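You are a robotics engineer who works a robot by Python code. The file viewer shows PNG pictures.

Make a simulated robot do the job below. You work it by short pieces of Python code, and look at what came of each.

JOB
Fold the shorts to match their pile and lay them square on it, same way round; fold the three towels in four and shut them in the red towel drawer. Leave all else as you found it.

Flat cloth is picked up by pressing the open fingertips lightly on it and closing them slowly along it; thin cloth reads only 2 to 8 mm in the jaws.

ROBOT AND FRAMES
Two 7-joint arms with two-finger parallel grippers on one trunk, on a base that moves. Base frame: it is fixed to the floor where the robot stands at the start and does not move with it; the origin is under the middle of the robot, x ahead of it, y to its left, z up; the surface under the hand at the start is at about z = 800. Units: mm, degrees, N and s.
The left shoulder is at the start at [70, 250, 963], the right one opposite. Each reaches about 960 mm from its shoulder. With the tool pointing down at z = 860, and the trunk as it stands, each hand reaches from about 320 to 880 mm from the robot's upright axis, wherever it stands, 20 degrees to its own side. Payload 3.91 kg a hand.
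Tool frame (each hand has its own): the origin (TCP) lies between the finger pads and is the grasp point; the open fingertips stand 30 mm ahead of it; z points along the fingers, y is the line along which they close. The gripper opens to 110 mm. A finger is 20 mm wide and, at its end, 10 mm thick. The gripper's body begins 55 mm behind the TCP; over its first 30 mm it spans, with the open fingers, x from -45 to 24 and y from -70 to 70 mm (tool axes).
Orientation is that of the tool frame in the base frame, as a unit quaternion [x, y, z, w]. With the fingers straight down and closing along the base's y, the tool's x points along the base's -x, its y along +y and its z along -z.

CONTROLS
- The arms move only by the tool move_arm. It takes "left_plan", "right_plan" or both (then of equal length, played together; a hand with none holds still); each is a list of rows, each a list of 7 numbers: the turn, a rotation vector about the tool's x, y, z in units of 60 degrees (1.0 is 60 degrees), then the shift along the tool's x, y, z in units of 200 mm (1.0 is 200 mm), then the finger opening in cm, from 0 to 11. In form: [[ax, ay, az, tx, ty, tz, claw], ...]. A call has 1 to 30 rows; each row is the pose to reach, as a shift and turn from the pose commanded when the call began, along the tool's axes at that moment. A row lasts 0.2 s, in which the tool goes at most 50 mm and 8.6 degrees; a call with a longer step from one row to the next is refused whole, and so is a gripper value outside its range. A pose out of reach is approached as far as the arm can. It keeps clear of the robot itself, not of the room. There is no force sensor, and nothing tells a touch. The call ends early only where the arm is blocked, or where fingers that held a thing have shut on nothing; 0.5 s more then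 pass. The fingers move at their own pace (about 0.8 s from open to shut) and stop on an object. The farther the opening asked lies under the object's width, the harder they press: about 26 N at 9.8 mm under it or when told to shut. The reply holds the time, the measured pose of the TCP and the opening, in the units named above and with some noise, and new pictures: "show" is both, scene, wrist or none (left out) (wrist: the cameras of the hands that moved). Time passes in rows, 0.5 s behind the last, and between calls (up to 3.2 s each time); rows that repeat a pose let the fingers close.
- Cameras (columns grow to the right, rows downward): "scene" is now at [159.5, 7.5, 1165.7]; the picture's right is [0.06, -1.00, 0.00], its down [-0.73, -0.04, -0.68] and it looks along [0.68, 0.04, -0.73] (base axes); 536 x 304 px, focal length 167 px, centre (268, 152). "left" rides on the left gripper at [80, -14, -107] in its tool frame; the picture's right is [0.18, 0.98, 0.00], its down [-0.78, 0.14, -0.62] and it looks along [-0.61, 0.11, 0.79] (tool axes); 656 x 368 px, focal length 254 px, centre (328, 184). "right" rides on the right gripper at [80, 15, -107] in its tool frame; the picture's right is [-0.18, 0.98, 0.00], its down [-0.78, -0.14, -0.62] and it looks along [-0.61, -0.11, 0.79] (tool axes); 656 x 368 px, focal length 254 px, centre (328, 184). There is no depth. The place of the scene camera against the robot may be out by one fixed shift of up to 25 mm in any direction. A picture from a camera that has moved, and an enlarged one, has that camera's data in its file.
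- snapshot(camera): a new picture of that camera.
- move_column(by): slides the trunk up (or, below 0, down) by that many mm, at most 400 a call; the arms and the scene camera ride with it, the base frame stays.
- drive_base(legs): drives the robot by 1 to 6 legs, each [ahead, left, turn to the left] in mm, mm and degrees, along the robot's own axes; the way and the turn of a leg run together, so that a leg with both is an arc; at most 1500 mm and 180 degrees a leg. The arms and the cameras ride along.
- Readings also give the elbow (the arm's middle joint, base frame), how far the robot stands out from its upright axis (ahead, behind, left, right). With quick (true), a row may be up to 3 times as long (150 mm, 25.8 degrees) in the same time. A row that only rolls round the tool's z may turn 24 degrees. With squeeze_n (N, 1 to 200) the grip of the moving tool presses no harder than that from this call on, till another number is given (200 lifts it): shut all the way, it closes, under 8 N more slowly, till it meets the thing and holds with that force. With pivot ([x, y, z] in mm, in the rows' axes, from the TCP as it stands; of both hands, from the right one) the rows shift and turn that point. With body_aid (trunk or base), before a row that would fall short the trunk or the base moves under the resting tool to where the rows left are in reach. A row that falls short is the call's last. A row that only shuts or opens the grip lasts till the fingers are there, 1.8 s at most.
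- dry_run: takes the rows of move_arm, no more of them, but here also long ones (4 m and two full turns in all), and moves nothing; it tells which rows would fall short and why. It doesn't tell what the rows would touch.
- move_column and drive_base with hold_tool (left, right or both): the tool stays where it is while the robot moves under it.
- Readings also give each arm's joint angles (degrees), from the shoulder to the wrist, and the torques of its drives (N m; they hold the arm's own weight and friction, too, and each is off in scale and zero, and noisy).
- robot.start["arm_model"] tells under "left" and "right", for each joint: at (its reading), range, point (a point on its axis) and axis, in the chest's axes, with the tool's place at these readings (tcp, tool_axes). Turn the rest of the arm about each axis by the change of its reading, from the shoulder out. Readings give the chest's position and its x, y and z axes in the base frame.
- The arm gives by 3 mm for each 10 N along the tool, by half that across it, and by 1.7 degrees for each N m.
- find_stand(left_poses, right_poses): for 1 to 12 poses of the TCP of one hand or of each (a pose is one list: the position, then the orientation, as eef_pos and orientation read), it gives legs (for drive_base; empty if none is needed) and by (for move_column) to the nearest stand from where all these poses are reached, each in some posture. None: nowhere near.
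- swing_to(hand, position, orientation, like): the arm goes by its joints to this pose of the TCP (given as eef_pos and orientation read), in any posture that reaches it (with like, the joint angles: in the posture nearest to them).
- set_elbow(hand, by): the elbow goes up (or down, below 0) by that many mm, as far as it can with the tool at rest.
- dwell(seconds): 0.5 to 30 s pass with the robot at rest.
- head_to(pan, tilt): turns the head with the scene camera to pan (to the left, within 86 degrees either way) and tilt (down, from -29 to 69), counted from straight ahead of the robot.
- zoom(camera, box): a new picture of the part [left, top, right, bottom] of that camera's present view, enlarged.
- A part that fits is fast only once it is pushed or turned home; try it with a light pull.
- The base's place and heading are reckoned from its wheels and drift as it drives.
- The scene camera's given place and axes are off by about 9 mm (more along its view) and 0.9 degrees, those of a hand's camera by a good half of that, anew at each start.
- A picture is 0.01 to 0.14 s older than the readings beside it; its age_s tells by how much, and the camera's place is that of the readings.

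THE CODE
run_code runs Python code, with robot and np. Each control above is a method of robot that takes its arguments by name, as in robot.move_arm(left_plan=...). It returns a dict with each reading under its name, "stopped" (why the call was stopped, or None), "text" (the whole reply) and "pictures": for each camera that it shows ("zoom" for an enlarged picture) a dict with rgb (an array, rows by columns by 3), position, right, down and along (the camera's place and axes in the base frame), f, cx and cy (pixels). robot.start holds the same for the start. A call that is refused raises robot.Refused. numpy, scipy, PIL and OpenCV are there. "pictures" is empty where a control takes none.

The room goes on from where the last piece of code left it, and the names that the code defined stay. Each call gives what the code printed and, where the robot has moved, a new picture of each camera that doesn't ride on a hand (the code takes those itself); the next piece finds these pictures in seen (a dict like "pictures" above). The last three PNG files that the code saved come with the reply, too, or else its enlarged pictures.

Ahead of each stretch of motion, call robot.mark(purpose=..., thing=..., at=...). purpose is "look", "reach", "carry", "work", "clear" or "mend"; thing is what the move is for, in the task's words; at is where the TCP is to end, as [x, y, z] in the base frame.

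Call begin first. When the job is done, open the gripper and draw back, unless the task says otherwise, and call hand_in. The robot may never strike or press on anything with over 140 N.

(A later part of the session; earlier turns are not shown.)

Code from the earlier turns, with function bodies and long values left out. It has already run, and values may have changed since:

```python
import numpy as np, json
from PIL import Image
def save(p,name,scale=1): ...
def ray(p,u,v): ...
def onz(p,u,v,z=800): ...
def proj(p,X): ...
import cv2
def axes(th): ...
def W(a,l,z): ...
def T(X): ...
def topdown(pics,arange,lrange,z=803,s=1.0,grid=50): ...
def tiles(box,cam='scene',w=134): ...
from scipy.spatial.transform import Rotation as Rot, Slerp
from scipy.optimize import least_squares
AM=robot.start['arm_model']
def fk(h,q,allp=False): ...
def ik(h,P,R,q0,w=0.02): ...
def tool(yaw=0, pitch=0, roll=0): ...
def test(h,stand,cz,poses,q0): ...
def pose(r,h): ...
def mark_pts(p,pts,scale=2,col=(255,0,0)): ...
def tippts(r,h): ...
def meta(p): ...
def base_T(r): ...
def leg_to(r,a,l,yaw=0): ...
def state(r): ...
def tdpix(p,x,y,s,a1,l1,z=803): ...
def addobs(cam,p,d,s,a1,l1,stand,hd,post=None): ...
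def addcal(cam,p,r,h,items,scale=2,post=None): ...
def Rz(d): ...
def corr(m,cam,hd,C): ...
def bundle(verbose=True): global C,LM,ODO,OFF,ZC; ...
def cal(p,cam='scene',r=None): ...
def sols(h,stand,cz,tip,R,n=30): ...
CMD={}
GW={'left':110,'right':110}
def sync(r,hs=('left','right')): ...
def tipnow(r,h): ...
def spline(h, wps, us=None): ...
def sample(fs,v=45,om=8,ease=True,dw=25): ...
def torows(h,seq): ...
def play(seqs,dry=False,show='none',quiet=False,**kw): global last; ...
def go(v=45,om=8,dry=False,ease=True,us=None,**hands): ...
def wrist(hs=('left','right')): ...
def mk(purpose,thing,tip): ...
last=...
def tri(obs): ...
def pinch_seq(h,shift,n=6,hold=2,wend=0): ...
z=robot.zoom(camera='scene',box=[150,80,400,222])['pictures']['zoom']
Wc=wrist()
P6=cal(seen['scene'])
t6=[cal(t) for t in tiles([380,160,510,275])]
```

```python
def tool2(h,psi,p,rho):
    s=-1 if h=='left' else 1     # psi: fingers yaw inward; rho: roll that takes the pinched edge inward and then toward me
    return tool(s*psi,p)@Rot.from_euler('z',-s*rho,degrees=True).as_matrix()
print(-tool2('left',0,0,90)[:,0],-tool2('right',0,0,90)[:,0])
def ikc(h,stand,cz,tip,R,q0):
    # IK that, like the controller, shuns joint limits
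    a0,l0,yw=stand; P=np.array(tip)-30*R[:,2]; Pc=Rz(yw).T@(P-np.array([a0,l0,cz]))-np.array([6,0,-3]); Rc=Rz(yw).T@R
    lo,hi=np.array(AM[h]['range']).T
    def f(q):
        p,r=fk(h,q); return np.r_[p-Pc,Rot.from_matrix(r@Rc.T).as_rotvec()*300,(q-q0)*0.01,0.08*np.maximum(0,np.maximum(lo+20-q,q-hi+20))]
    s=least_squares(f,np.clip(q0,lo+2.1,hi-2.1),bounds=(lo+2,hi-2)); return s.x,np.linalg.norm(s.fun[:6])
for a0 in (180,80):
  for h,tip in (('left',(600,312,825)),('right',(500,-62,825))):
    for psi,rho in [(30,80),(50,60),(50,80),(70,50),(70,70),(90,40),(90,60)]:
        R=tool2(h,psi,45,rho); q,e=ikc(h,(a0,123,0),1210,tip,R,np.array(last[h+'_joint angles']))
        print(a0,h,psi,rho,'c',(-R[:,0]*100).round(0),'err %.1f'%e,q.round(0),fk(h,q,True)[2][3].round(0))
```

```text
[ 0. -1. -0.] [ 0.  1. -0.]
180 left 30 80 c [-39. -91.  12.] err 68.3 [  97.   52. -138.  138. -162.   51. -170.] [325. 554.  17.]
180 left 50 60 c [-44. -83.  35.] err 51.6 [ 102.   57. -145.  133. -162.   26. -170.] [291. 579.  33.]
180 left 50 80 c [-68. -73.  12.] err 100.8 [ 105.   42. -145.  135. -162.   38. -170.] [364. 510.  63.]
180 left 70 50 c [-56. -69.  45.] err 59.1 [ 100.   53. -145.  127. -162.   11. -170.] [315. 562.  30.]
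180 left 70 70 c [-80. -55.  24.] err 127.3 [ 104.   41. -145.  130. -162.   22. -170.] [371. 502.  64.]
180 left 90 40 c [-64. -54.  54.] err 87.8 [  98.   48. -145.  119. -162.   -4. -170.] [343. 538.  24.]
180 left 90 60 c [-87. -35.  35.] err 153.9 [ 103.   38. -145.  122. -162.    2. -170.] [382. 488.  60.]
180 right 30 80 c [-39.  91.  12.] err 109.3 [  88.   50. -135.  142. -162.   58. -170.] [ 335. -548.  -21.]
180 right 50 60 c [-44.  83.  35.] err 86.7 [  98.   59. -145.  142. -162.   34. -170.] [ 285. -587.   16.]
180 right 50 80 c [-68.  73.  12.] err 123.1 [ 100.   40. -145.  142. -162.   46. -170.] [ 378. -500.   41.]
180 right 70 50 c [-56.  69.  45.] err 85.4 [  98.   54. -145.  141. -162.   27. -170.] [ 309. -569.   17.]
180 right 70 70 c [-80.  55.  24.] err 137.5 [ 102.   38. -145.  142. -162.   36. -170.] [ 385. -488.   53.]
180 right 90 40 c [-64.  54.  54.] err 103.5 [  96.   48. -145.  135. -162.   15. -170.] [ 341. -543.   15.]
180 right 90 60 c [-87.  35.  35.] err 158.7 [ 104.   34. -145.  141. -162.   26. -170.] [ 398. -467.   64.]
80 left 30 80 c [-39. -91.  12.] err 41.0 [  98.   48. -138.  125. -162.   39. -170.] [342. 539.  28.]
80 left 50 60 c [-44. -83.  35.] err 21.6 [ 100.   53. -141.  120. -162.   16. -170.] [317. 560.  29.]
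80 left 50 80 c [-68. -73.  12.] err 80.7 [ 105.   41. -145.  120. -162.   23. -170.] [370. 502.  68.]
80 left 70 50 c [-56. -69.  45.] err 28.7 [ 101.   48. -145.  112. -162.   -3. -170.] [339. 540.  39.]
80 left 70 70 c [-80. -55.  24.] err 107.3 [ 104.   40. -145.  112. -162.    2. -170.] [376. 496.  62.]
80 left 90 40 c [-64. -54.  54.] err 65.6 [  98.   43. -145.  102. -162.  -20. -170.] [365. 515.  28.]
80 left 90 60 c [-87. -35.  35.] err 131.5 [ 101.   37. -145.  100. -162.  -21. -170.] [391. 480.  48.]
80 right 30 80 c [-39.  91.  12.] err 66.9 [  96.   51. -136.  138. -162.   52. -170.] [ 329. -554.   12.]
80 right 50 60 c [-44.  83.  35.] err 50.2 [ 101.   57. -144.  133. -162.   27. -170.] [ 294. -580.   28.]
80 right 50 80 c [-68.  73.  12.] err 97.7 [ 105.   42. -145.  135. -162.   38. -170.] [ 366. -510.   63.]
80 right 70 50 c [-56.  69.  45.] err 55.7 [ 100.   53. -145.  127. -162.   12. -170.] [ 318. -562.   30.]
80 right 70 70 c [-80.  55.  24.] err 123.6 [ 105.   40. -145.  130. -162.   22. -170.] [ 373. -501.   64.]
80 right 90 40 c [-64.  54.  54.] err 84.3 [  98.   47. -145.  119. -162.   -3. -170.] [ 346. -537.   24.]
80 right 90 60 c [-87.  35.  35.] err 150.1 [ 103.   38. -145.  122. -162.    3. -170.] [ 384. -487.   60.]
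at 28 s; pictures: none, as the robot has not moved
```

```python
for a0,cz in ((80,1210),(0,1210),(-60,1210),(0,1110)):
  for h,tips in (('left',[(730,312,965),(600,312,825)]),('right',[(730,-62,1060),(500,-62,825)])):
   for tip in tips:
    for psi,pp,rho in [(45,45,55),(45,65,55) if tip[2]>900 else (35,40,65)]:
        R=tool2(h,psi,pp,rho); q,e=ikc(h,(a0,123,0),cz,tip,R,np.array(last[h+'_joint angles']))
        print(a0,cz,h,tip,psi,pp,rho,'err %.1f'%e,q.round(0),fk(h,q,True)[2][3].round(0))
```

```text
80 1210 left (730, 312, 965) 45 45 55 err 17.5 [ 118.   44. -145.  111. -139.   10. -170.] [336. 517. 129.]
80 1210 left (730, 312, 965) 45 65 55 err 0.0 [  89.   61. -113.  111. -162.    7. -169.] [278. 589.  -9.]
80 1210 left (600, 312, 825) 45 45 55 err 6.9 [  89.   58. -129.  122. -162.   23. -170.] [289. 581. -15.]
80 1210 left (600, 312, 825) 35 40 65 err 0.1 [  90.   55. -130.  124. -162.   36. -170.] [309. 568. -11.]
80 1210 right (730, -62, 1060) 45 45 55 err 45.3 [ 129.   43. -145.  116. -132.   13. -170.] [ 309. -516.  178.]
80 1210 right (730, -62, 1060) 45 65 55 err 0.0 [ 116.   58. -132.  115. -155.    6. -163.] [ 275. -581.   88.]
80 1210 right (500, -62, 825) 45 45 55 err 37.8 [  89.   63. -132.  135. -162.   33. -170.] [ 261. -601.  -16.]
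80 1210 right (500, -62, 825) 35 40 65 err 29.4 [  87.   59. -129.  137. -162.   47. -170.] [ 284. -586.  -24.]
0 1210 left (730, 312, 965) 45 45 55 err 31.0 [ 115.   36. -145.   97. -136.    2. -170.] [372. 477. 125.]
0 1210 left (730, 312, 965) 45 65 55 err 0.0 [  93.   51. -118.   96. -159.   -0. -167.] [330. 550.   9.]
0 1210 left (600, 312, 825) 45 45 55 err 0.0 [  94.   50. -133.  109. -159.   15. -166.] [335. 547.   5.]
0 1210 left (600, 312, 825) 35 40 65 err 0.0 [  98.   46. -136.  112. -157.   25. -166.] [356. 525.  26.]
0 1210 right (730, -62, 1060) 45 45 55 err 58.0 [ 124.   37. -145.  103. -131.    6. -170.] [ 345. -482.  173.]
0 1210 right (730, -62, 1060) 45 65 55 err 0.0 [ 114.   48. -132.  100. -153.   -2. -160.] [ 324. -541.  101.]
0 1210 right (500, -62, 825) 45 45 55 err 12.1 [  88.   59. -129.  125. -162.   26. -170.] [ 285. -586.  -19.]
0 1210 right (500, -62, 825) 35 40 65 err 4.5 [  89.   56. -129.  127. -162.   39. -170.] [ 305. -572.  -18.]
-60 1210 left (730, 312, 965) 45 45 55 err 31.9 [ 110.   31. -145.   81. -162.  -11. -141.] [399. 444. 109.]
-60 1210 left (730, 312, 965) 45 65 55 err 0.0 [  95.   44. -122.   84. -156.   -8. -165.] [368. 513.  19.]
-60 1210 left (600, 312, 825) 45 45 55 err 0.0 [  96.   43. -136.   99. -156.    8. -164.] [369. 511.  22.]
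-60 1210 left (600, 312, 825) 35 40 65 err 0.0 [ 101.   38. -141.  102. -153.   17. -164.] [386. 486.  46.]
-60 1210 right (730, -62, 1060) 45 45 55 err 58.6 [ 119.   32. -145.   84. -162.  -13. -138.] [ 378. -452.  152.]
-60 1210 right (730, -62, 1060) 45 65 55 err 0.0 [ 112.   41. -134.   88. -151.   -9. -158.] [ 359. -503.  106.]
-60 1210 right (500, -62, 825) 45 45 55 err 0.0 [  90.   54. -130.  116. -162.   20. -167.] [ 314. -566.  -10.]
-60 1210 right (500, -62, 825) 35 40 65 err 0.0 [  95.   49. -134.  118. -160.   31. -166.] [ 339. -545.   10.]
0 1110 left (730, 312, 965) 45 45 55 err 60.8 [ 125.   38. -145.  103. -131.    6. -170.] [342. 483. 174.]
0 1110 left (730, 312, 965) 45 65 55 err 0.0 [ 115.   49. -134.  100. -153.   -3. -160.] [321. 540. 107.]
0 1110 left (600, 312, 825) 45 45 55 err 0.1 [ 115.   48. -145.  117. -146.   13. -169.] [323. 539. 105.]
0 1110 left (600, 312, 825) 35 40 65 err 0.7 [ 117.   44. -145.  119. -142.   23. -170.] [337. 519. 122.]
0 1110 right (730, -62, 1060) 45 45 55 err 89.4 [ 134.   36. -145.  106. -124.    9. -170.] [ 313. -479.  218.]
0 1110 right (730, -62, 1060) 45 65 55 err 0.1 [ 133.   43. -145.  100. -154.   -8. -147.] [ 299. -514.  193.]
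0 1110 right (500, -62, 825) 45 45 55 err 0.0 [ 112.   60. -142.  133. -153.   26. -169.] [ 270. -590.   67.]
0 1110 right (500, -62, 825) 35 40 65 err 0.0 [ 113.   54. -141.  135. -150.   37. -169.] [ 296. -569.   83.]
at 28 s; pictures: none, as the robot has not moved
```

```python
mk('work','the shorts',(827,-56,1043))
last=r=robot.drive_base(legs=[[-200,0,0]],hold_tool='both'); state(r)
print({h:tipnow(r,h)-CMD[h][0] for h in CMD})
sync(r)
def arcs(rho1,rho2,p1=72,psi1=42,psi2=35,p2=43):
    return dict(left=[((770,313,968),tool2('left',psi1,p1,rho1),0),((700,314,948),tool2('left',psi1,p1-4,rho1+5),0),((640,314,893),tool2('left',psi2+3,p2+10,rho2),0),((607,314,845),tool2('left',psi2,p2,rho2),0)],
      right=[((772,-63,1070),tool2('right',psi1,p1,rho1),0),((665,-64,1035),tool2('right',psi1,p1-4,rho1+5),0),((565,-64,935),tool2('right',psi2+3,p2+10,rho2),0),((512,-64,850),tool2('right',psi2,p2,rho2),0)])
for a in [(50,55),(40,45)]:
    go(v=40,us=[0,0.35,0.58,0.82,1],dry=True,**arcs(*a))
```

```text
t 32.5 stopped None base [-15.8 120.9   0.1] chest z 1209.7
left tip [823.3 301.6 947.3] z [ 45.  -0. -89.] y [  0. 100.  -0.] w 10.6 q [  88.   25.  -97.   65. -108.   62. -134.] tau [29.7  0.1  8.9 -1.7 -0.5 -0.3  0. ]
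right tip [ 828.1  -62.1 1041.3] z [ 57.   0. -82.] y [  0. 100.   0.] w 4.4 q [  91.   29.  -90.   72. -115.   66. -131.] tau [21.7  0.9  6.7  1.  -0.6 -0.3  0.1]
{'left': array([ 1.3, -4.4, -0.7]), 'right': array([ 1.1, -6.1, -1.7])}
22 rows; every row is in reach
21 rows; every row is in reach
at 33 s; pictures: scene
```

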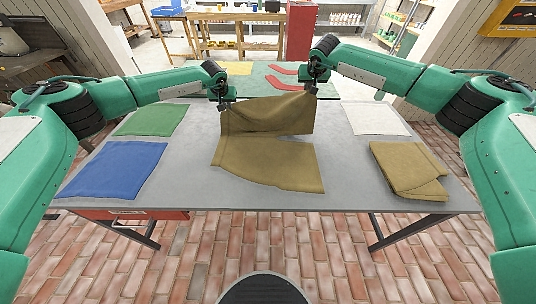

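```python
A=arcs(50,55)
mk('work','the shorts',(665,-64,1035))
go(v=40,us=[0,0.62,1],left=A['left'][:2],right=A['right'][:2])
z=robot.zoom(camera='scene',box=[180,65,370,205])['pictures']['zoom']; save(z,'z1.png',2)
Wc=wrist()
Image.fromarray(np.vstack([mark_pts(Wc[c],[],1.4) for c in ['right','left']])).save('z3.png')
```

```text
t 36.7 stopped None base [-15.7 121.    0.1] chest z 1210.0
left tip [699.3 314.  948.1] z [ 69. -62. -37.] y [61. 23. 76.] w 9.9 q [  79.   55. -102.  100. -164.    5. -170.] tau [21.1  3.3  9.6 -0.6 -0.1 -0.1  0. ]
right tip [ 664.8  -63.7 1035.8] z [ 69.  62. -37.] y [-61.  22. -76.] w 4.4 q [  97.   60. -113.  111. -151.   10. -173.] tau [14.6 -0.5  6.9  0.4 -0.2 -0.3 -0. ]
left off cmd [-0.7  0.   0.1]
right off cmd [-0.2  0.3  0.8]
at 38 s; pictures: scene, z1.png, z3.png
```

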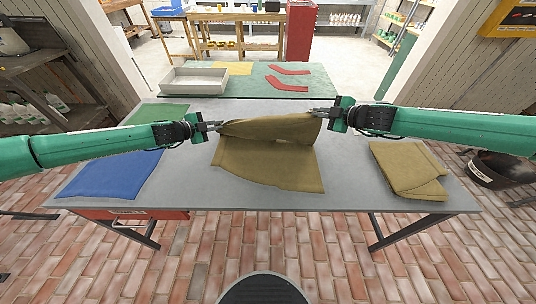

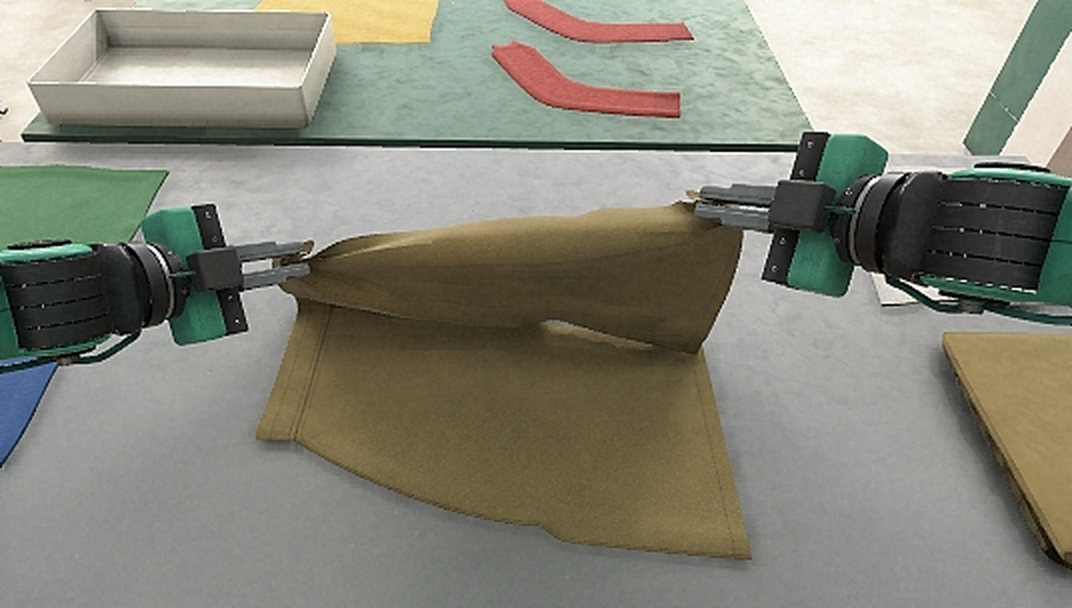

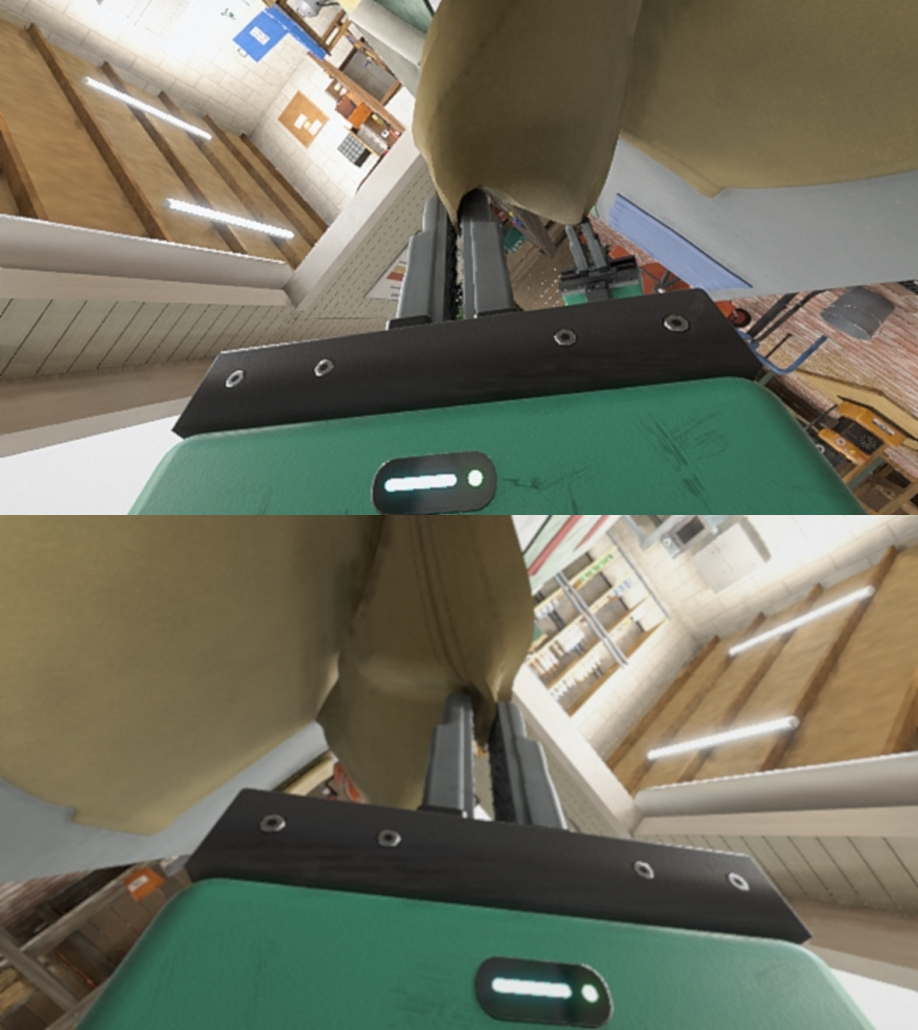

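```python
a=robot.zoom(camera='scene',box=[205,102,285,147])['pictures']['zoom']; b=robot.zoom(camera='scene',box=[255,98,345,149])['pictures']['zoom']
Image.fromarray(np.vstack([mark_pts(a,[],2),mark_pts(b,[],2)])).save('z1.png')
def segc(im,name):
    hsv=cv2.cvtColor(im,cv2.COLOR_RGB2HSV).astype(int); H,Sa,V=hsv[...,0],hsv[...,1],hsv[...,2]
    if name=='blue': return (H>100)&(H<120)&(Sa>70)
    if name=='green': return (H>50)&(H<72)&(Sa>60)
    if name=='tan': return (H>15)&(H<30)&(Sa>60)
tt=[cal(t) for t in tiles([50,100,480,220])]
Image.fromarray(topdown([cal(seen['scene'])]+tt,(350,1150),(-700,1000),z=803,s=0.9,grid=100)).save('top.png')
```

```text
at 38 s; pictures: z1.png, top.png
```

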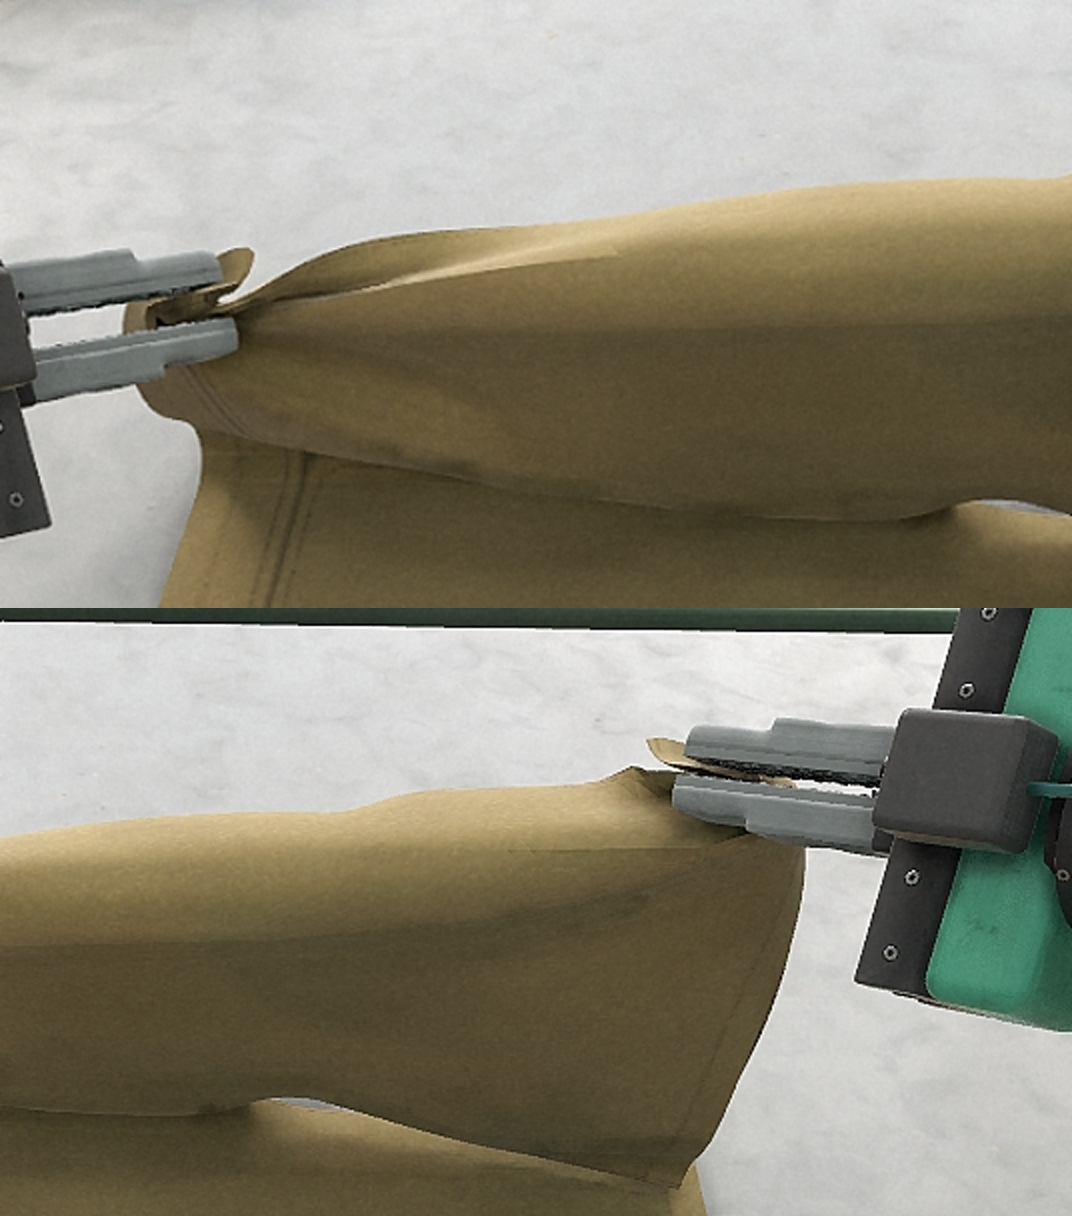

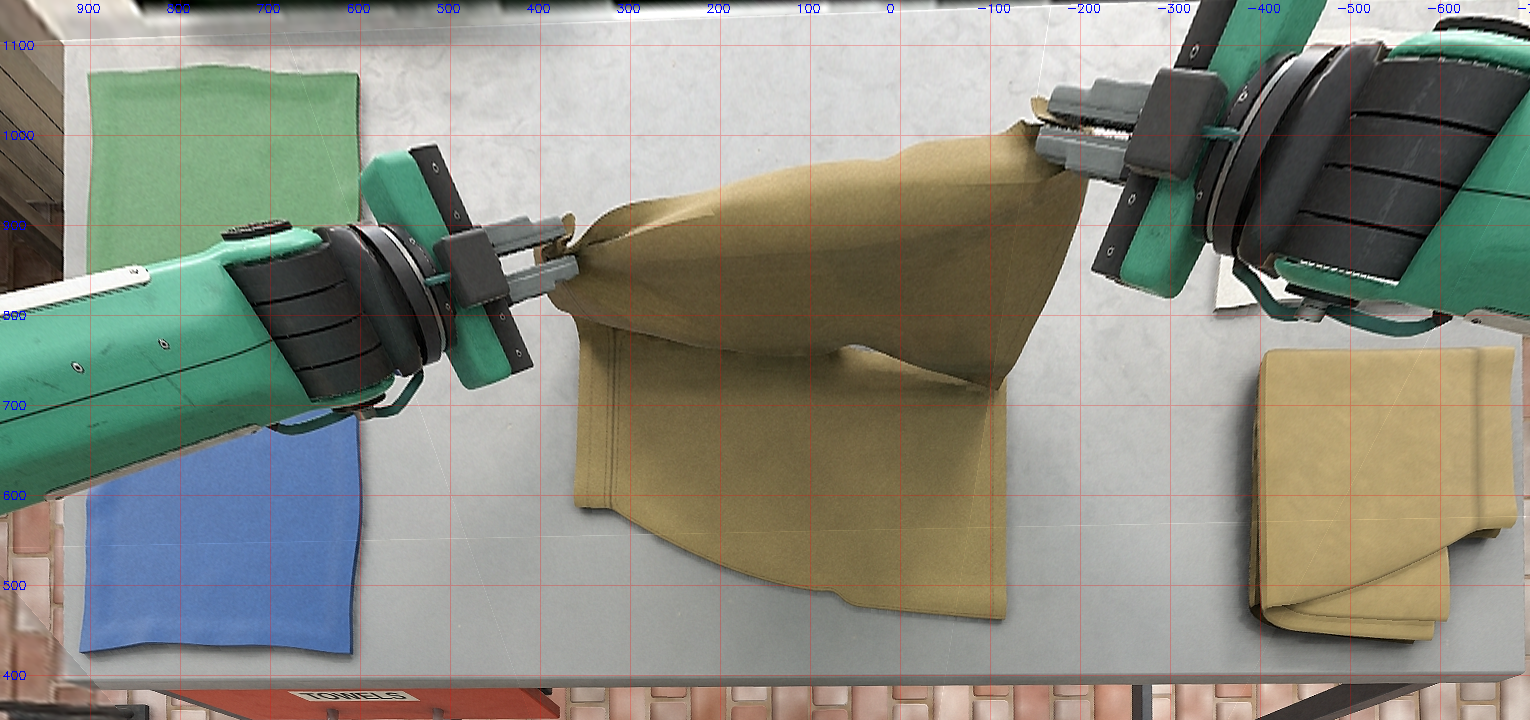

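```python
mk('work','the shorts',(497,-64,835))
pl=dict(left=[((642,314,896),tool2('left',38,55,55),0),((602,314,835),tool2('left',35,44,55),0)],right=[((560,-64,940),tool2('right',38,55,55),0),((497,-64,837),tool2('right',35,44,55),0)])
r=go(v=35,us=[0,0.52,1],dry=True,**pl)
if 'every row' in r['text']:
    go(v=35,us=[0,0.52,1],**pl)
    z=robot.zoom(camera='scene',box=[180,110,360,212])['pictures']['zoom']; save(z,'z1.png',2)
    Wc=wrist()
    Image.fromarray(np.vstack([mark_pts(Wc[c],[],1.4) for c in ['right','left']])).save('z3.png')
```

```text
9 rows; every row is in reach
t 40.0 stopped None base [-15.7 121.    0.1] chest z 1208.2
left tip [600.7 313.6 835.4] z [ 57. -40. -72.] y [81. 14. 57.] w 9.9 q [  87.   52. -121.  111. -151.   27. -170.] tau [20.3  1.3  7.7 -1.4 -0.4  0.3 -0.1]
right tip [496.  -63.1 837.6] z [ 57.  40. -72.] y [-81.  13. -57.] w 4.4 q [  80.   60. -118.  127. -165.   38. -165.] tau [11.4  3.   4.3  4.  -0.1  0.2  0. ]
left off cmd [-1.3 -0.4  0.4]
right off cmd [-1.   0.9  0.6]
at 40 s; pictures: scene, z1.png, z3.png
```

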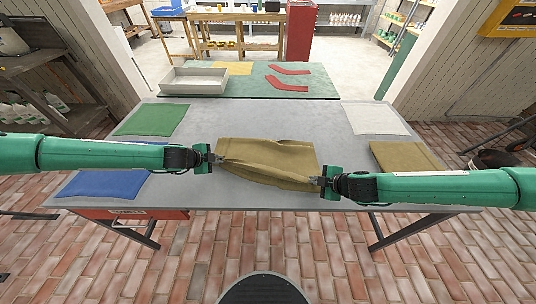

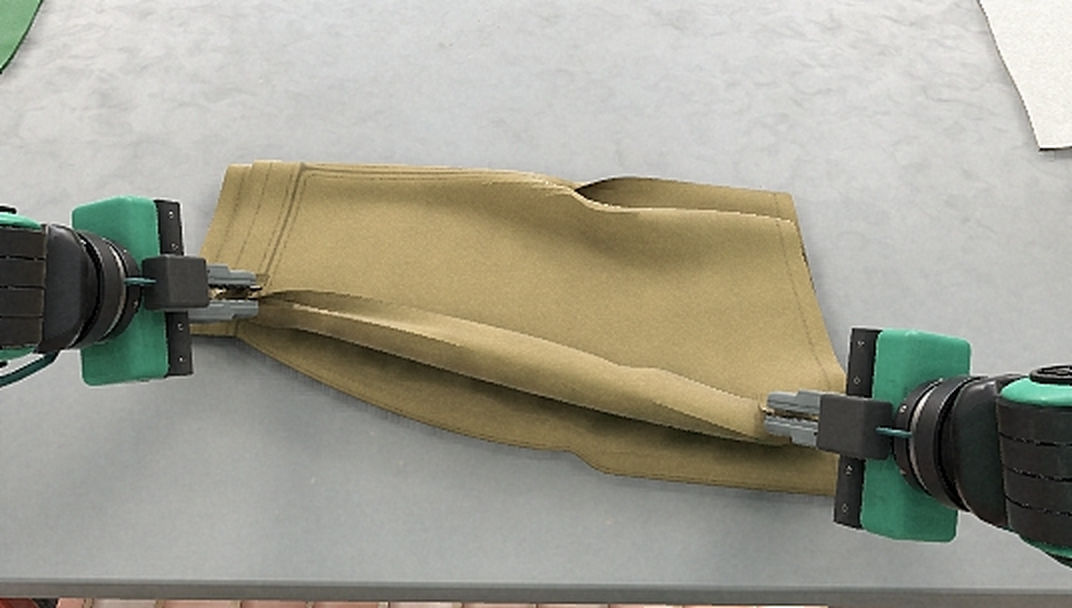

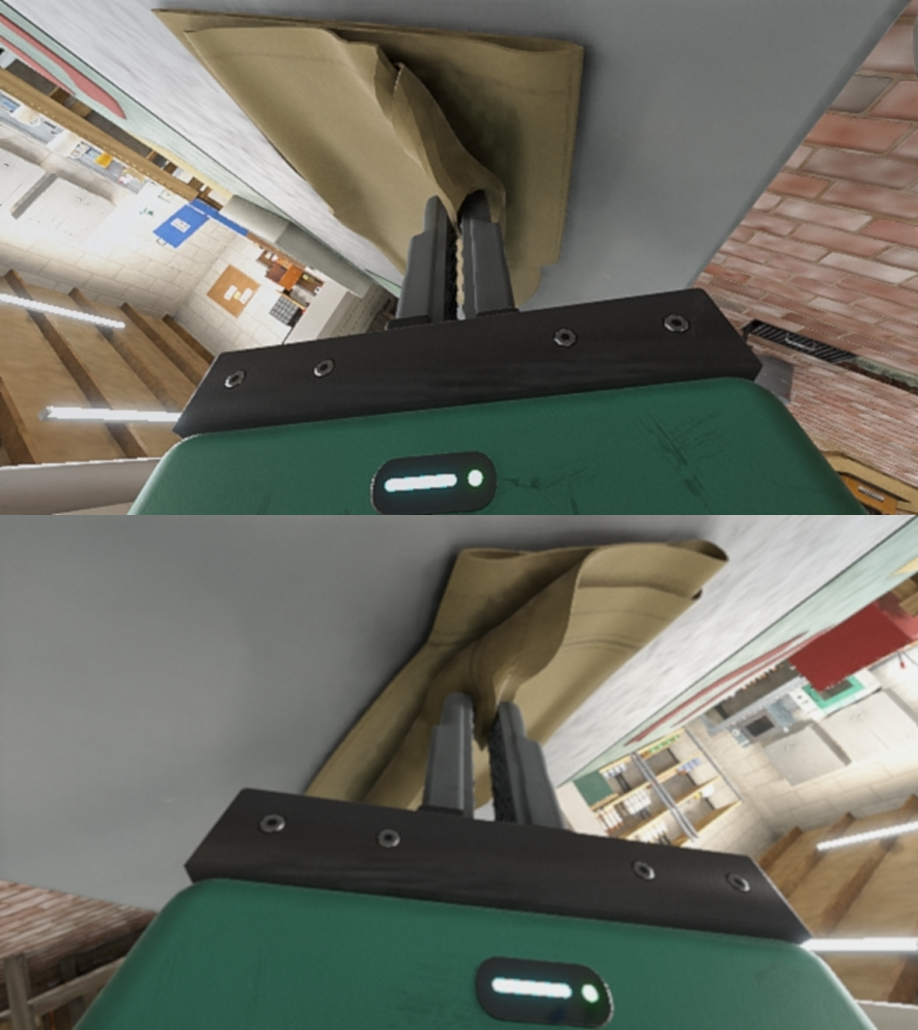

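```python
def look(ar,lr,z=806,s=2,name='top.png',w=90,pts=None):
    p=cal(robot.snapshot(camera='scene')['pictures']['scene'])
    uv=np.array([proj(p,W(a,l,z)) for a in ar for l in lr]); box=[max(0,uv[:,0].min()),max(0,uv[:,1].min()),min(536,uv[:,0].max()),min(304,uv[:,1].max())]
    tt=[cal(t) for t in tiles(box,w=w)]
    im=topdown([p]+tt,ar,lr,z=z,s=s,grid=50)
    if name: Image.fromarray(im).save(name)
    return [p]+tt
_=look((420,830),(-200,430))
```

```text
at 40 s; pictures: top.png
```

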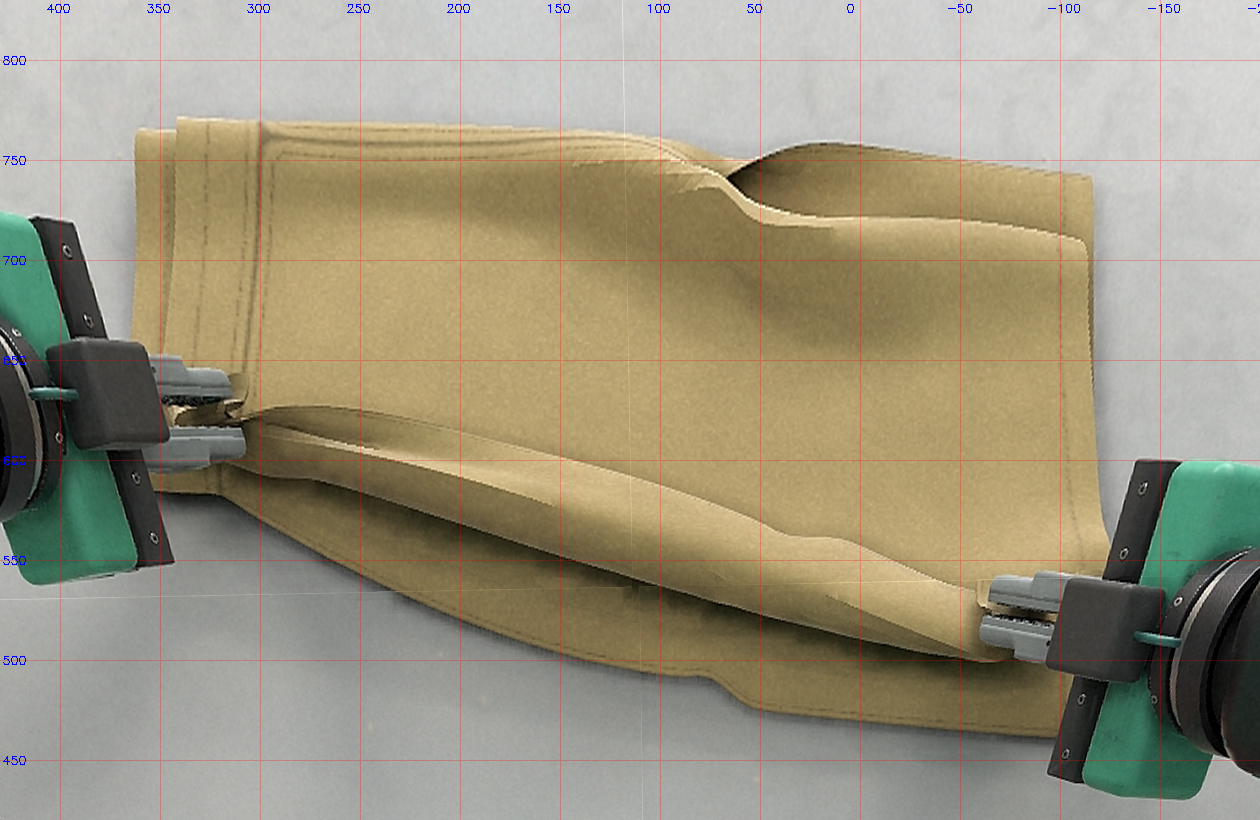

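```python
mk('mend','the shorts',(522,-60,828))
up=dict(left=[((665,316,905),tool2('left',38,55,52),0),((748,322,953),tool2('left',40,66,48),0)],right=[((600,-63,955),tool2('right',38,55,52),0),((742,-57,1048),tool2('right',40,66,48),0)])
r=go(v=45,us=[0,0.5,1],dry=True,**up)
if 'every row' in r['text']:
    go(v=45,us=[0,0.5,1],**up)
    z=robot.zoom(camera='scene',box=[190,85,350,200])['pictures']['zoom']; save(z,'z1.png',2)
    _=look((420,900),(-200,430),s=1.5)
```

```text
9 rows; every row is in reach
t 42.8 stopped None base [-15.7 121.    0.1] chest z 1209.5
left tip [747.7 322.  953.5] z [ 70. -59. -41.] y [66. 32. 68.] w 9.9 q [  86.   50. -110.   92. -150.    3. -170.] tau [23.4  1.2  9.5 -1.6 -0.2 -0.5  0. ]
right tip [ 741.9  -56.9 1049. ] z [ 70.  59. -41.] y [-66.  32. -68.] w 4.2 q [ 106.   48. -123.   98. -146.    5. -162.] tau [17.4 -2.1  6.9 -0.7  0.1 -0.3  0. ]
left off cmd [-0.3  0.   0.5]
right off cmd [-0.1  0.1  1. ]
at 44 s; pictures: scene, z1.png, top.png
```

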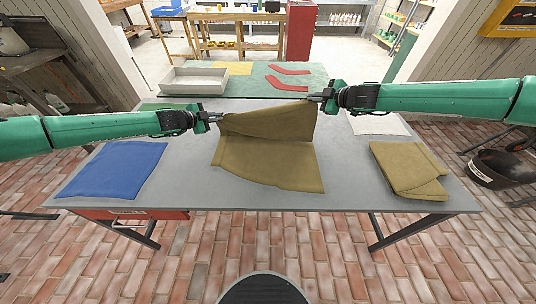

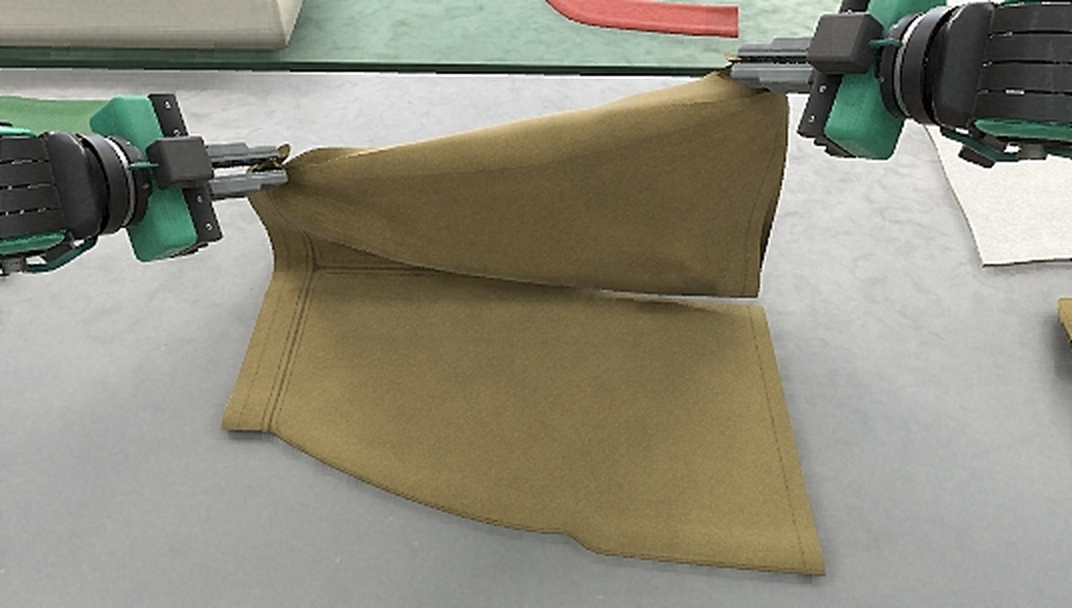

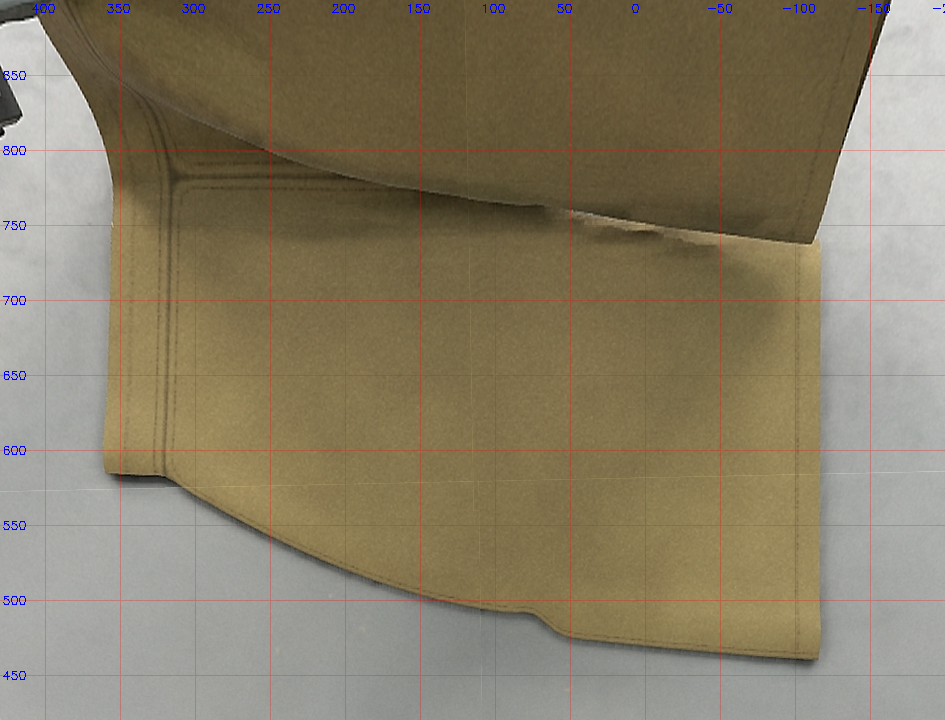

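```python
a=robot.zoom(camera='scene',box=[262,112,332,152])['pictures']['zoom']; save(a,'z1.png',2)
Wc=wrist()
Image.fromarray(np.vstack([mark_pts(Wc[c],[],1.4) for c in ['right','left']])).save('z3.png')
```

```text
at 44 s; pictures: z1.png, z3.png
```

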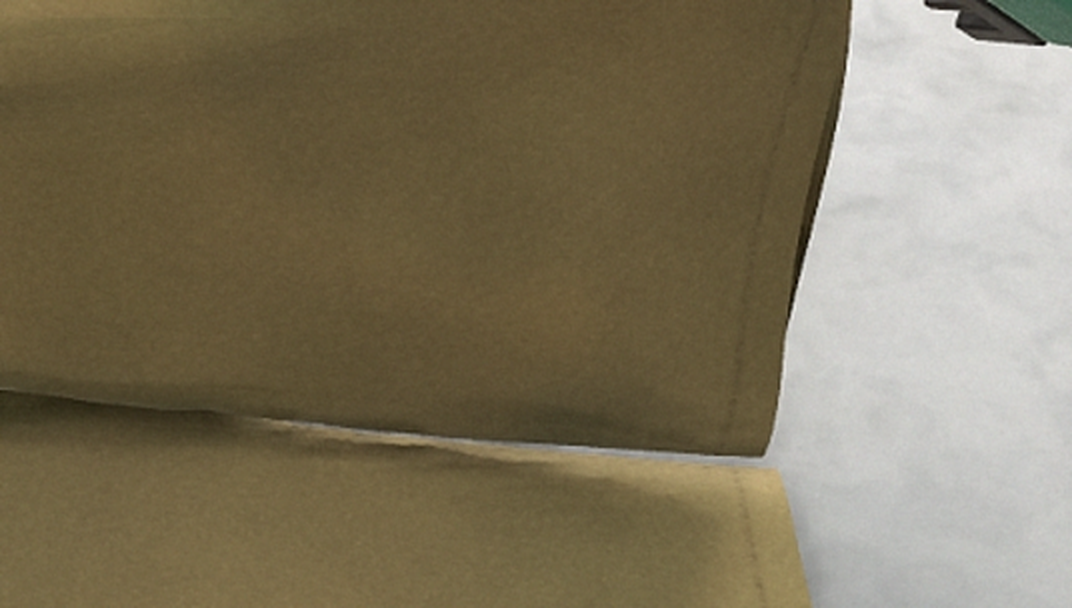

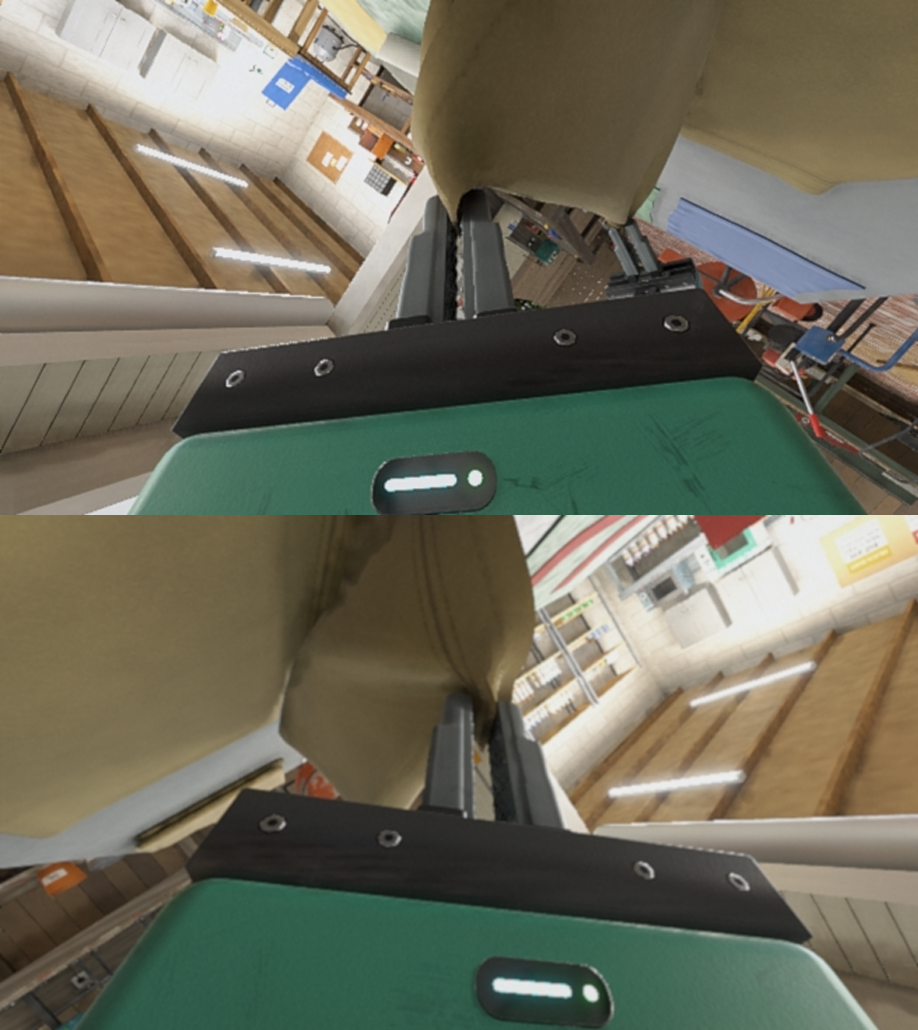

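```python
mk('work','the shorts',(520,-58,830))
dn=dict(left=[((715,322,927),tool2('left',39,61,50),0),((668,322,886),tool2('left',37,53,53),0),((622,320,830),tool2('left',35,43,55),0)],
        right=[((690,-57,1012),tool2('right',39,61,50),0),((608,-57,938),tool2('right',37,53,53),0),((519,-58,831),tool2('right',35,43,55),0)])
r=go(v=32,us=[0,0.22,0.58,1],dry=True,**dn)
if 'every row' in r['text']:
    go(v=32,us=[0,0.22,0.58,1],**dn)
    _=look((420,830),(-200,430))
    Wc=wrist()
    Image.fromarray(np.vstack([mark_pts(Wc[c],[],1.4) for c in ['right','left']])).save('z3.png')
```

```text
11 rows; every row is in reach
t 46.7 stopped None base [-15.7 121.    0.1] chest z 1209.6
left tip [620.8 319.3 829.6] z [ 56. -39. -73.] y [82. 12. 56.] w 9.9 q [  89.   50. -123.  107. -147.   24. -173.] tau [21.2  1.1  7.8 -1.9 -0.5  0.3 -0.1]
right tip [518.4 -56.8 831.8] z [ 56.  39. -73.] y [-82.  12. -56.] w 4.2 q [  86.   55. -124.  123. -164.   36. -160.] tau [11.7  2.4  4.3  3.4 -0.3  0.1  0.1]
left off cmd [-1.2 -0.7 -0.4]
right off cmd [-0.6  1.2  0.8]
at 47 s; pictures: scene, top.png, z3.png
```

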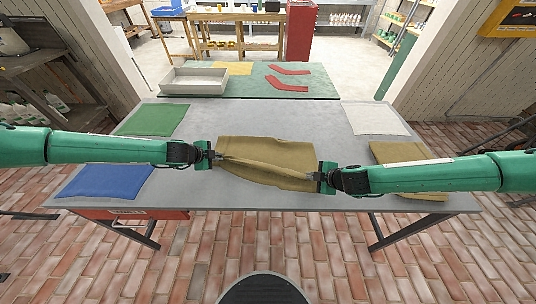

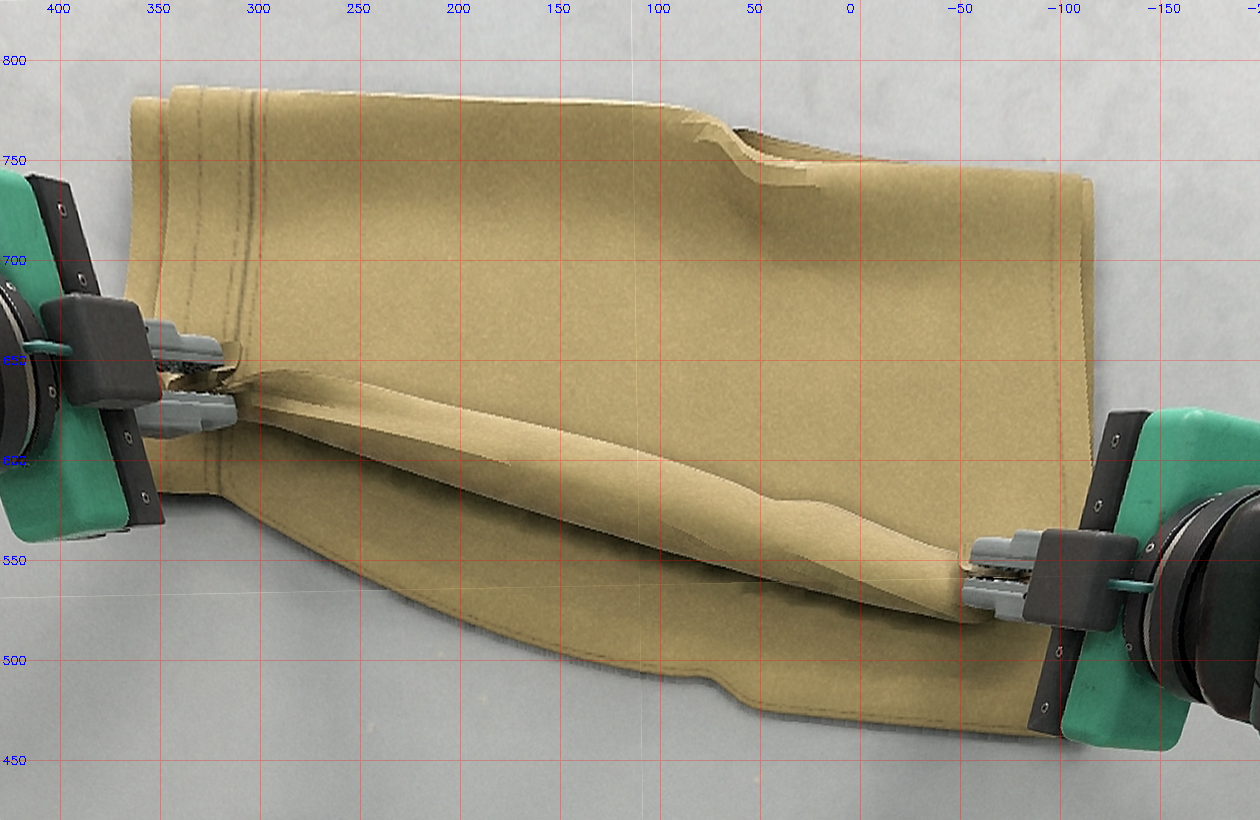

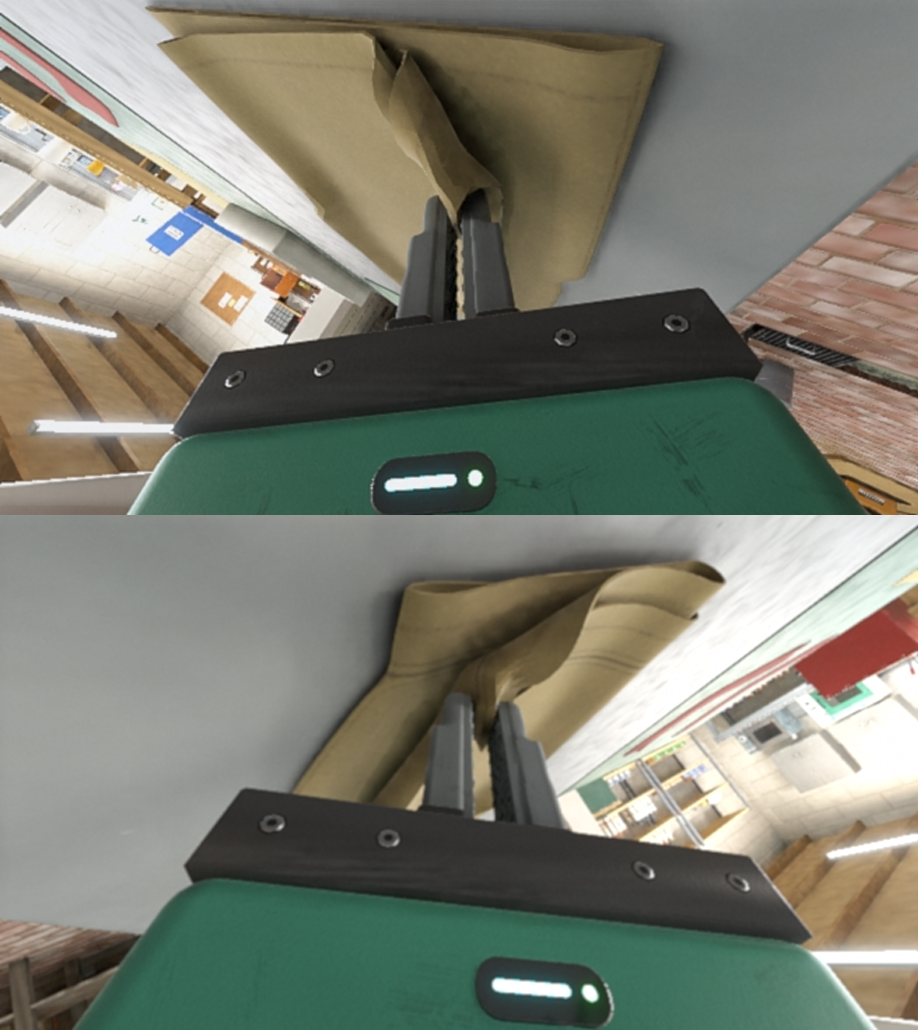

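```python
mk('clear','the shorts',(465,-90,868))
rl=dict(left=[((608,321,826),None,0),((604,324,826),None,28),((572,346,868),None,34)],right=[((503,-60,827),None,0),((499,-63,827),None,26),((467,-86,869),None,34)])
r=go(v=20,us=[0,0.25,0.45,1],dry=True,**rl)
if 'every row' in r['text']:
    play(sample({h:spline(h,w,[0,0.25,0.45,1]) for h,w in rl.items()},v=22,dw=14))
    _=look((420,830),(-200,430))
    Wc=wrist()
    Image.fromarray(np.vstack([mark_pts(Wc[c],[],1.4) for c in ['right','left']])).save('z3.png')
```

```text
6 rows; every row is in reach
t 49.3 stopped None base [-15.7 121.    0.1] chest z 1210.3
left tip [572.  346.2 868.4] z [ 56. -39. -73.] y [82. 13. 56.] w 33.2 q [  96.   58. -128.  117. -148.   27. -174.] tau [17.8 -2.1  7.9 -0.1 -0.4 -0.5 -0. ]
right tip [466.5 -85.8 868.8] z [ 55.  39. -73.] y [-82.  13. -56.] w 34.1 q [  85.   67. -121.  134. -159.   38. -170.] tau [ 9.9  0.9  5.3  4.4 -0.5 -0.3  0.1]
left off cmd [-0.   0.2  0.4]
right off cmd [-0.5  0.2 -0.2]
at 49 s; pictures: scene, top.png, z3.png
```

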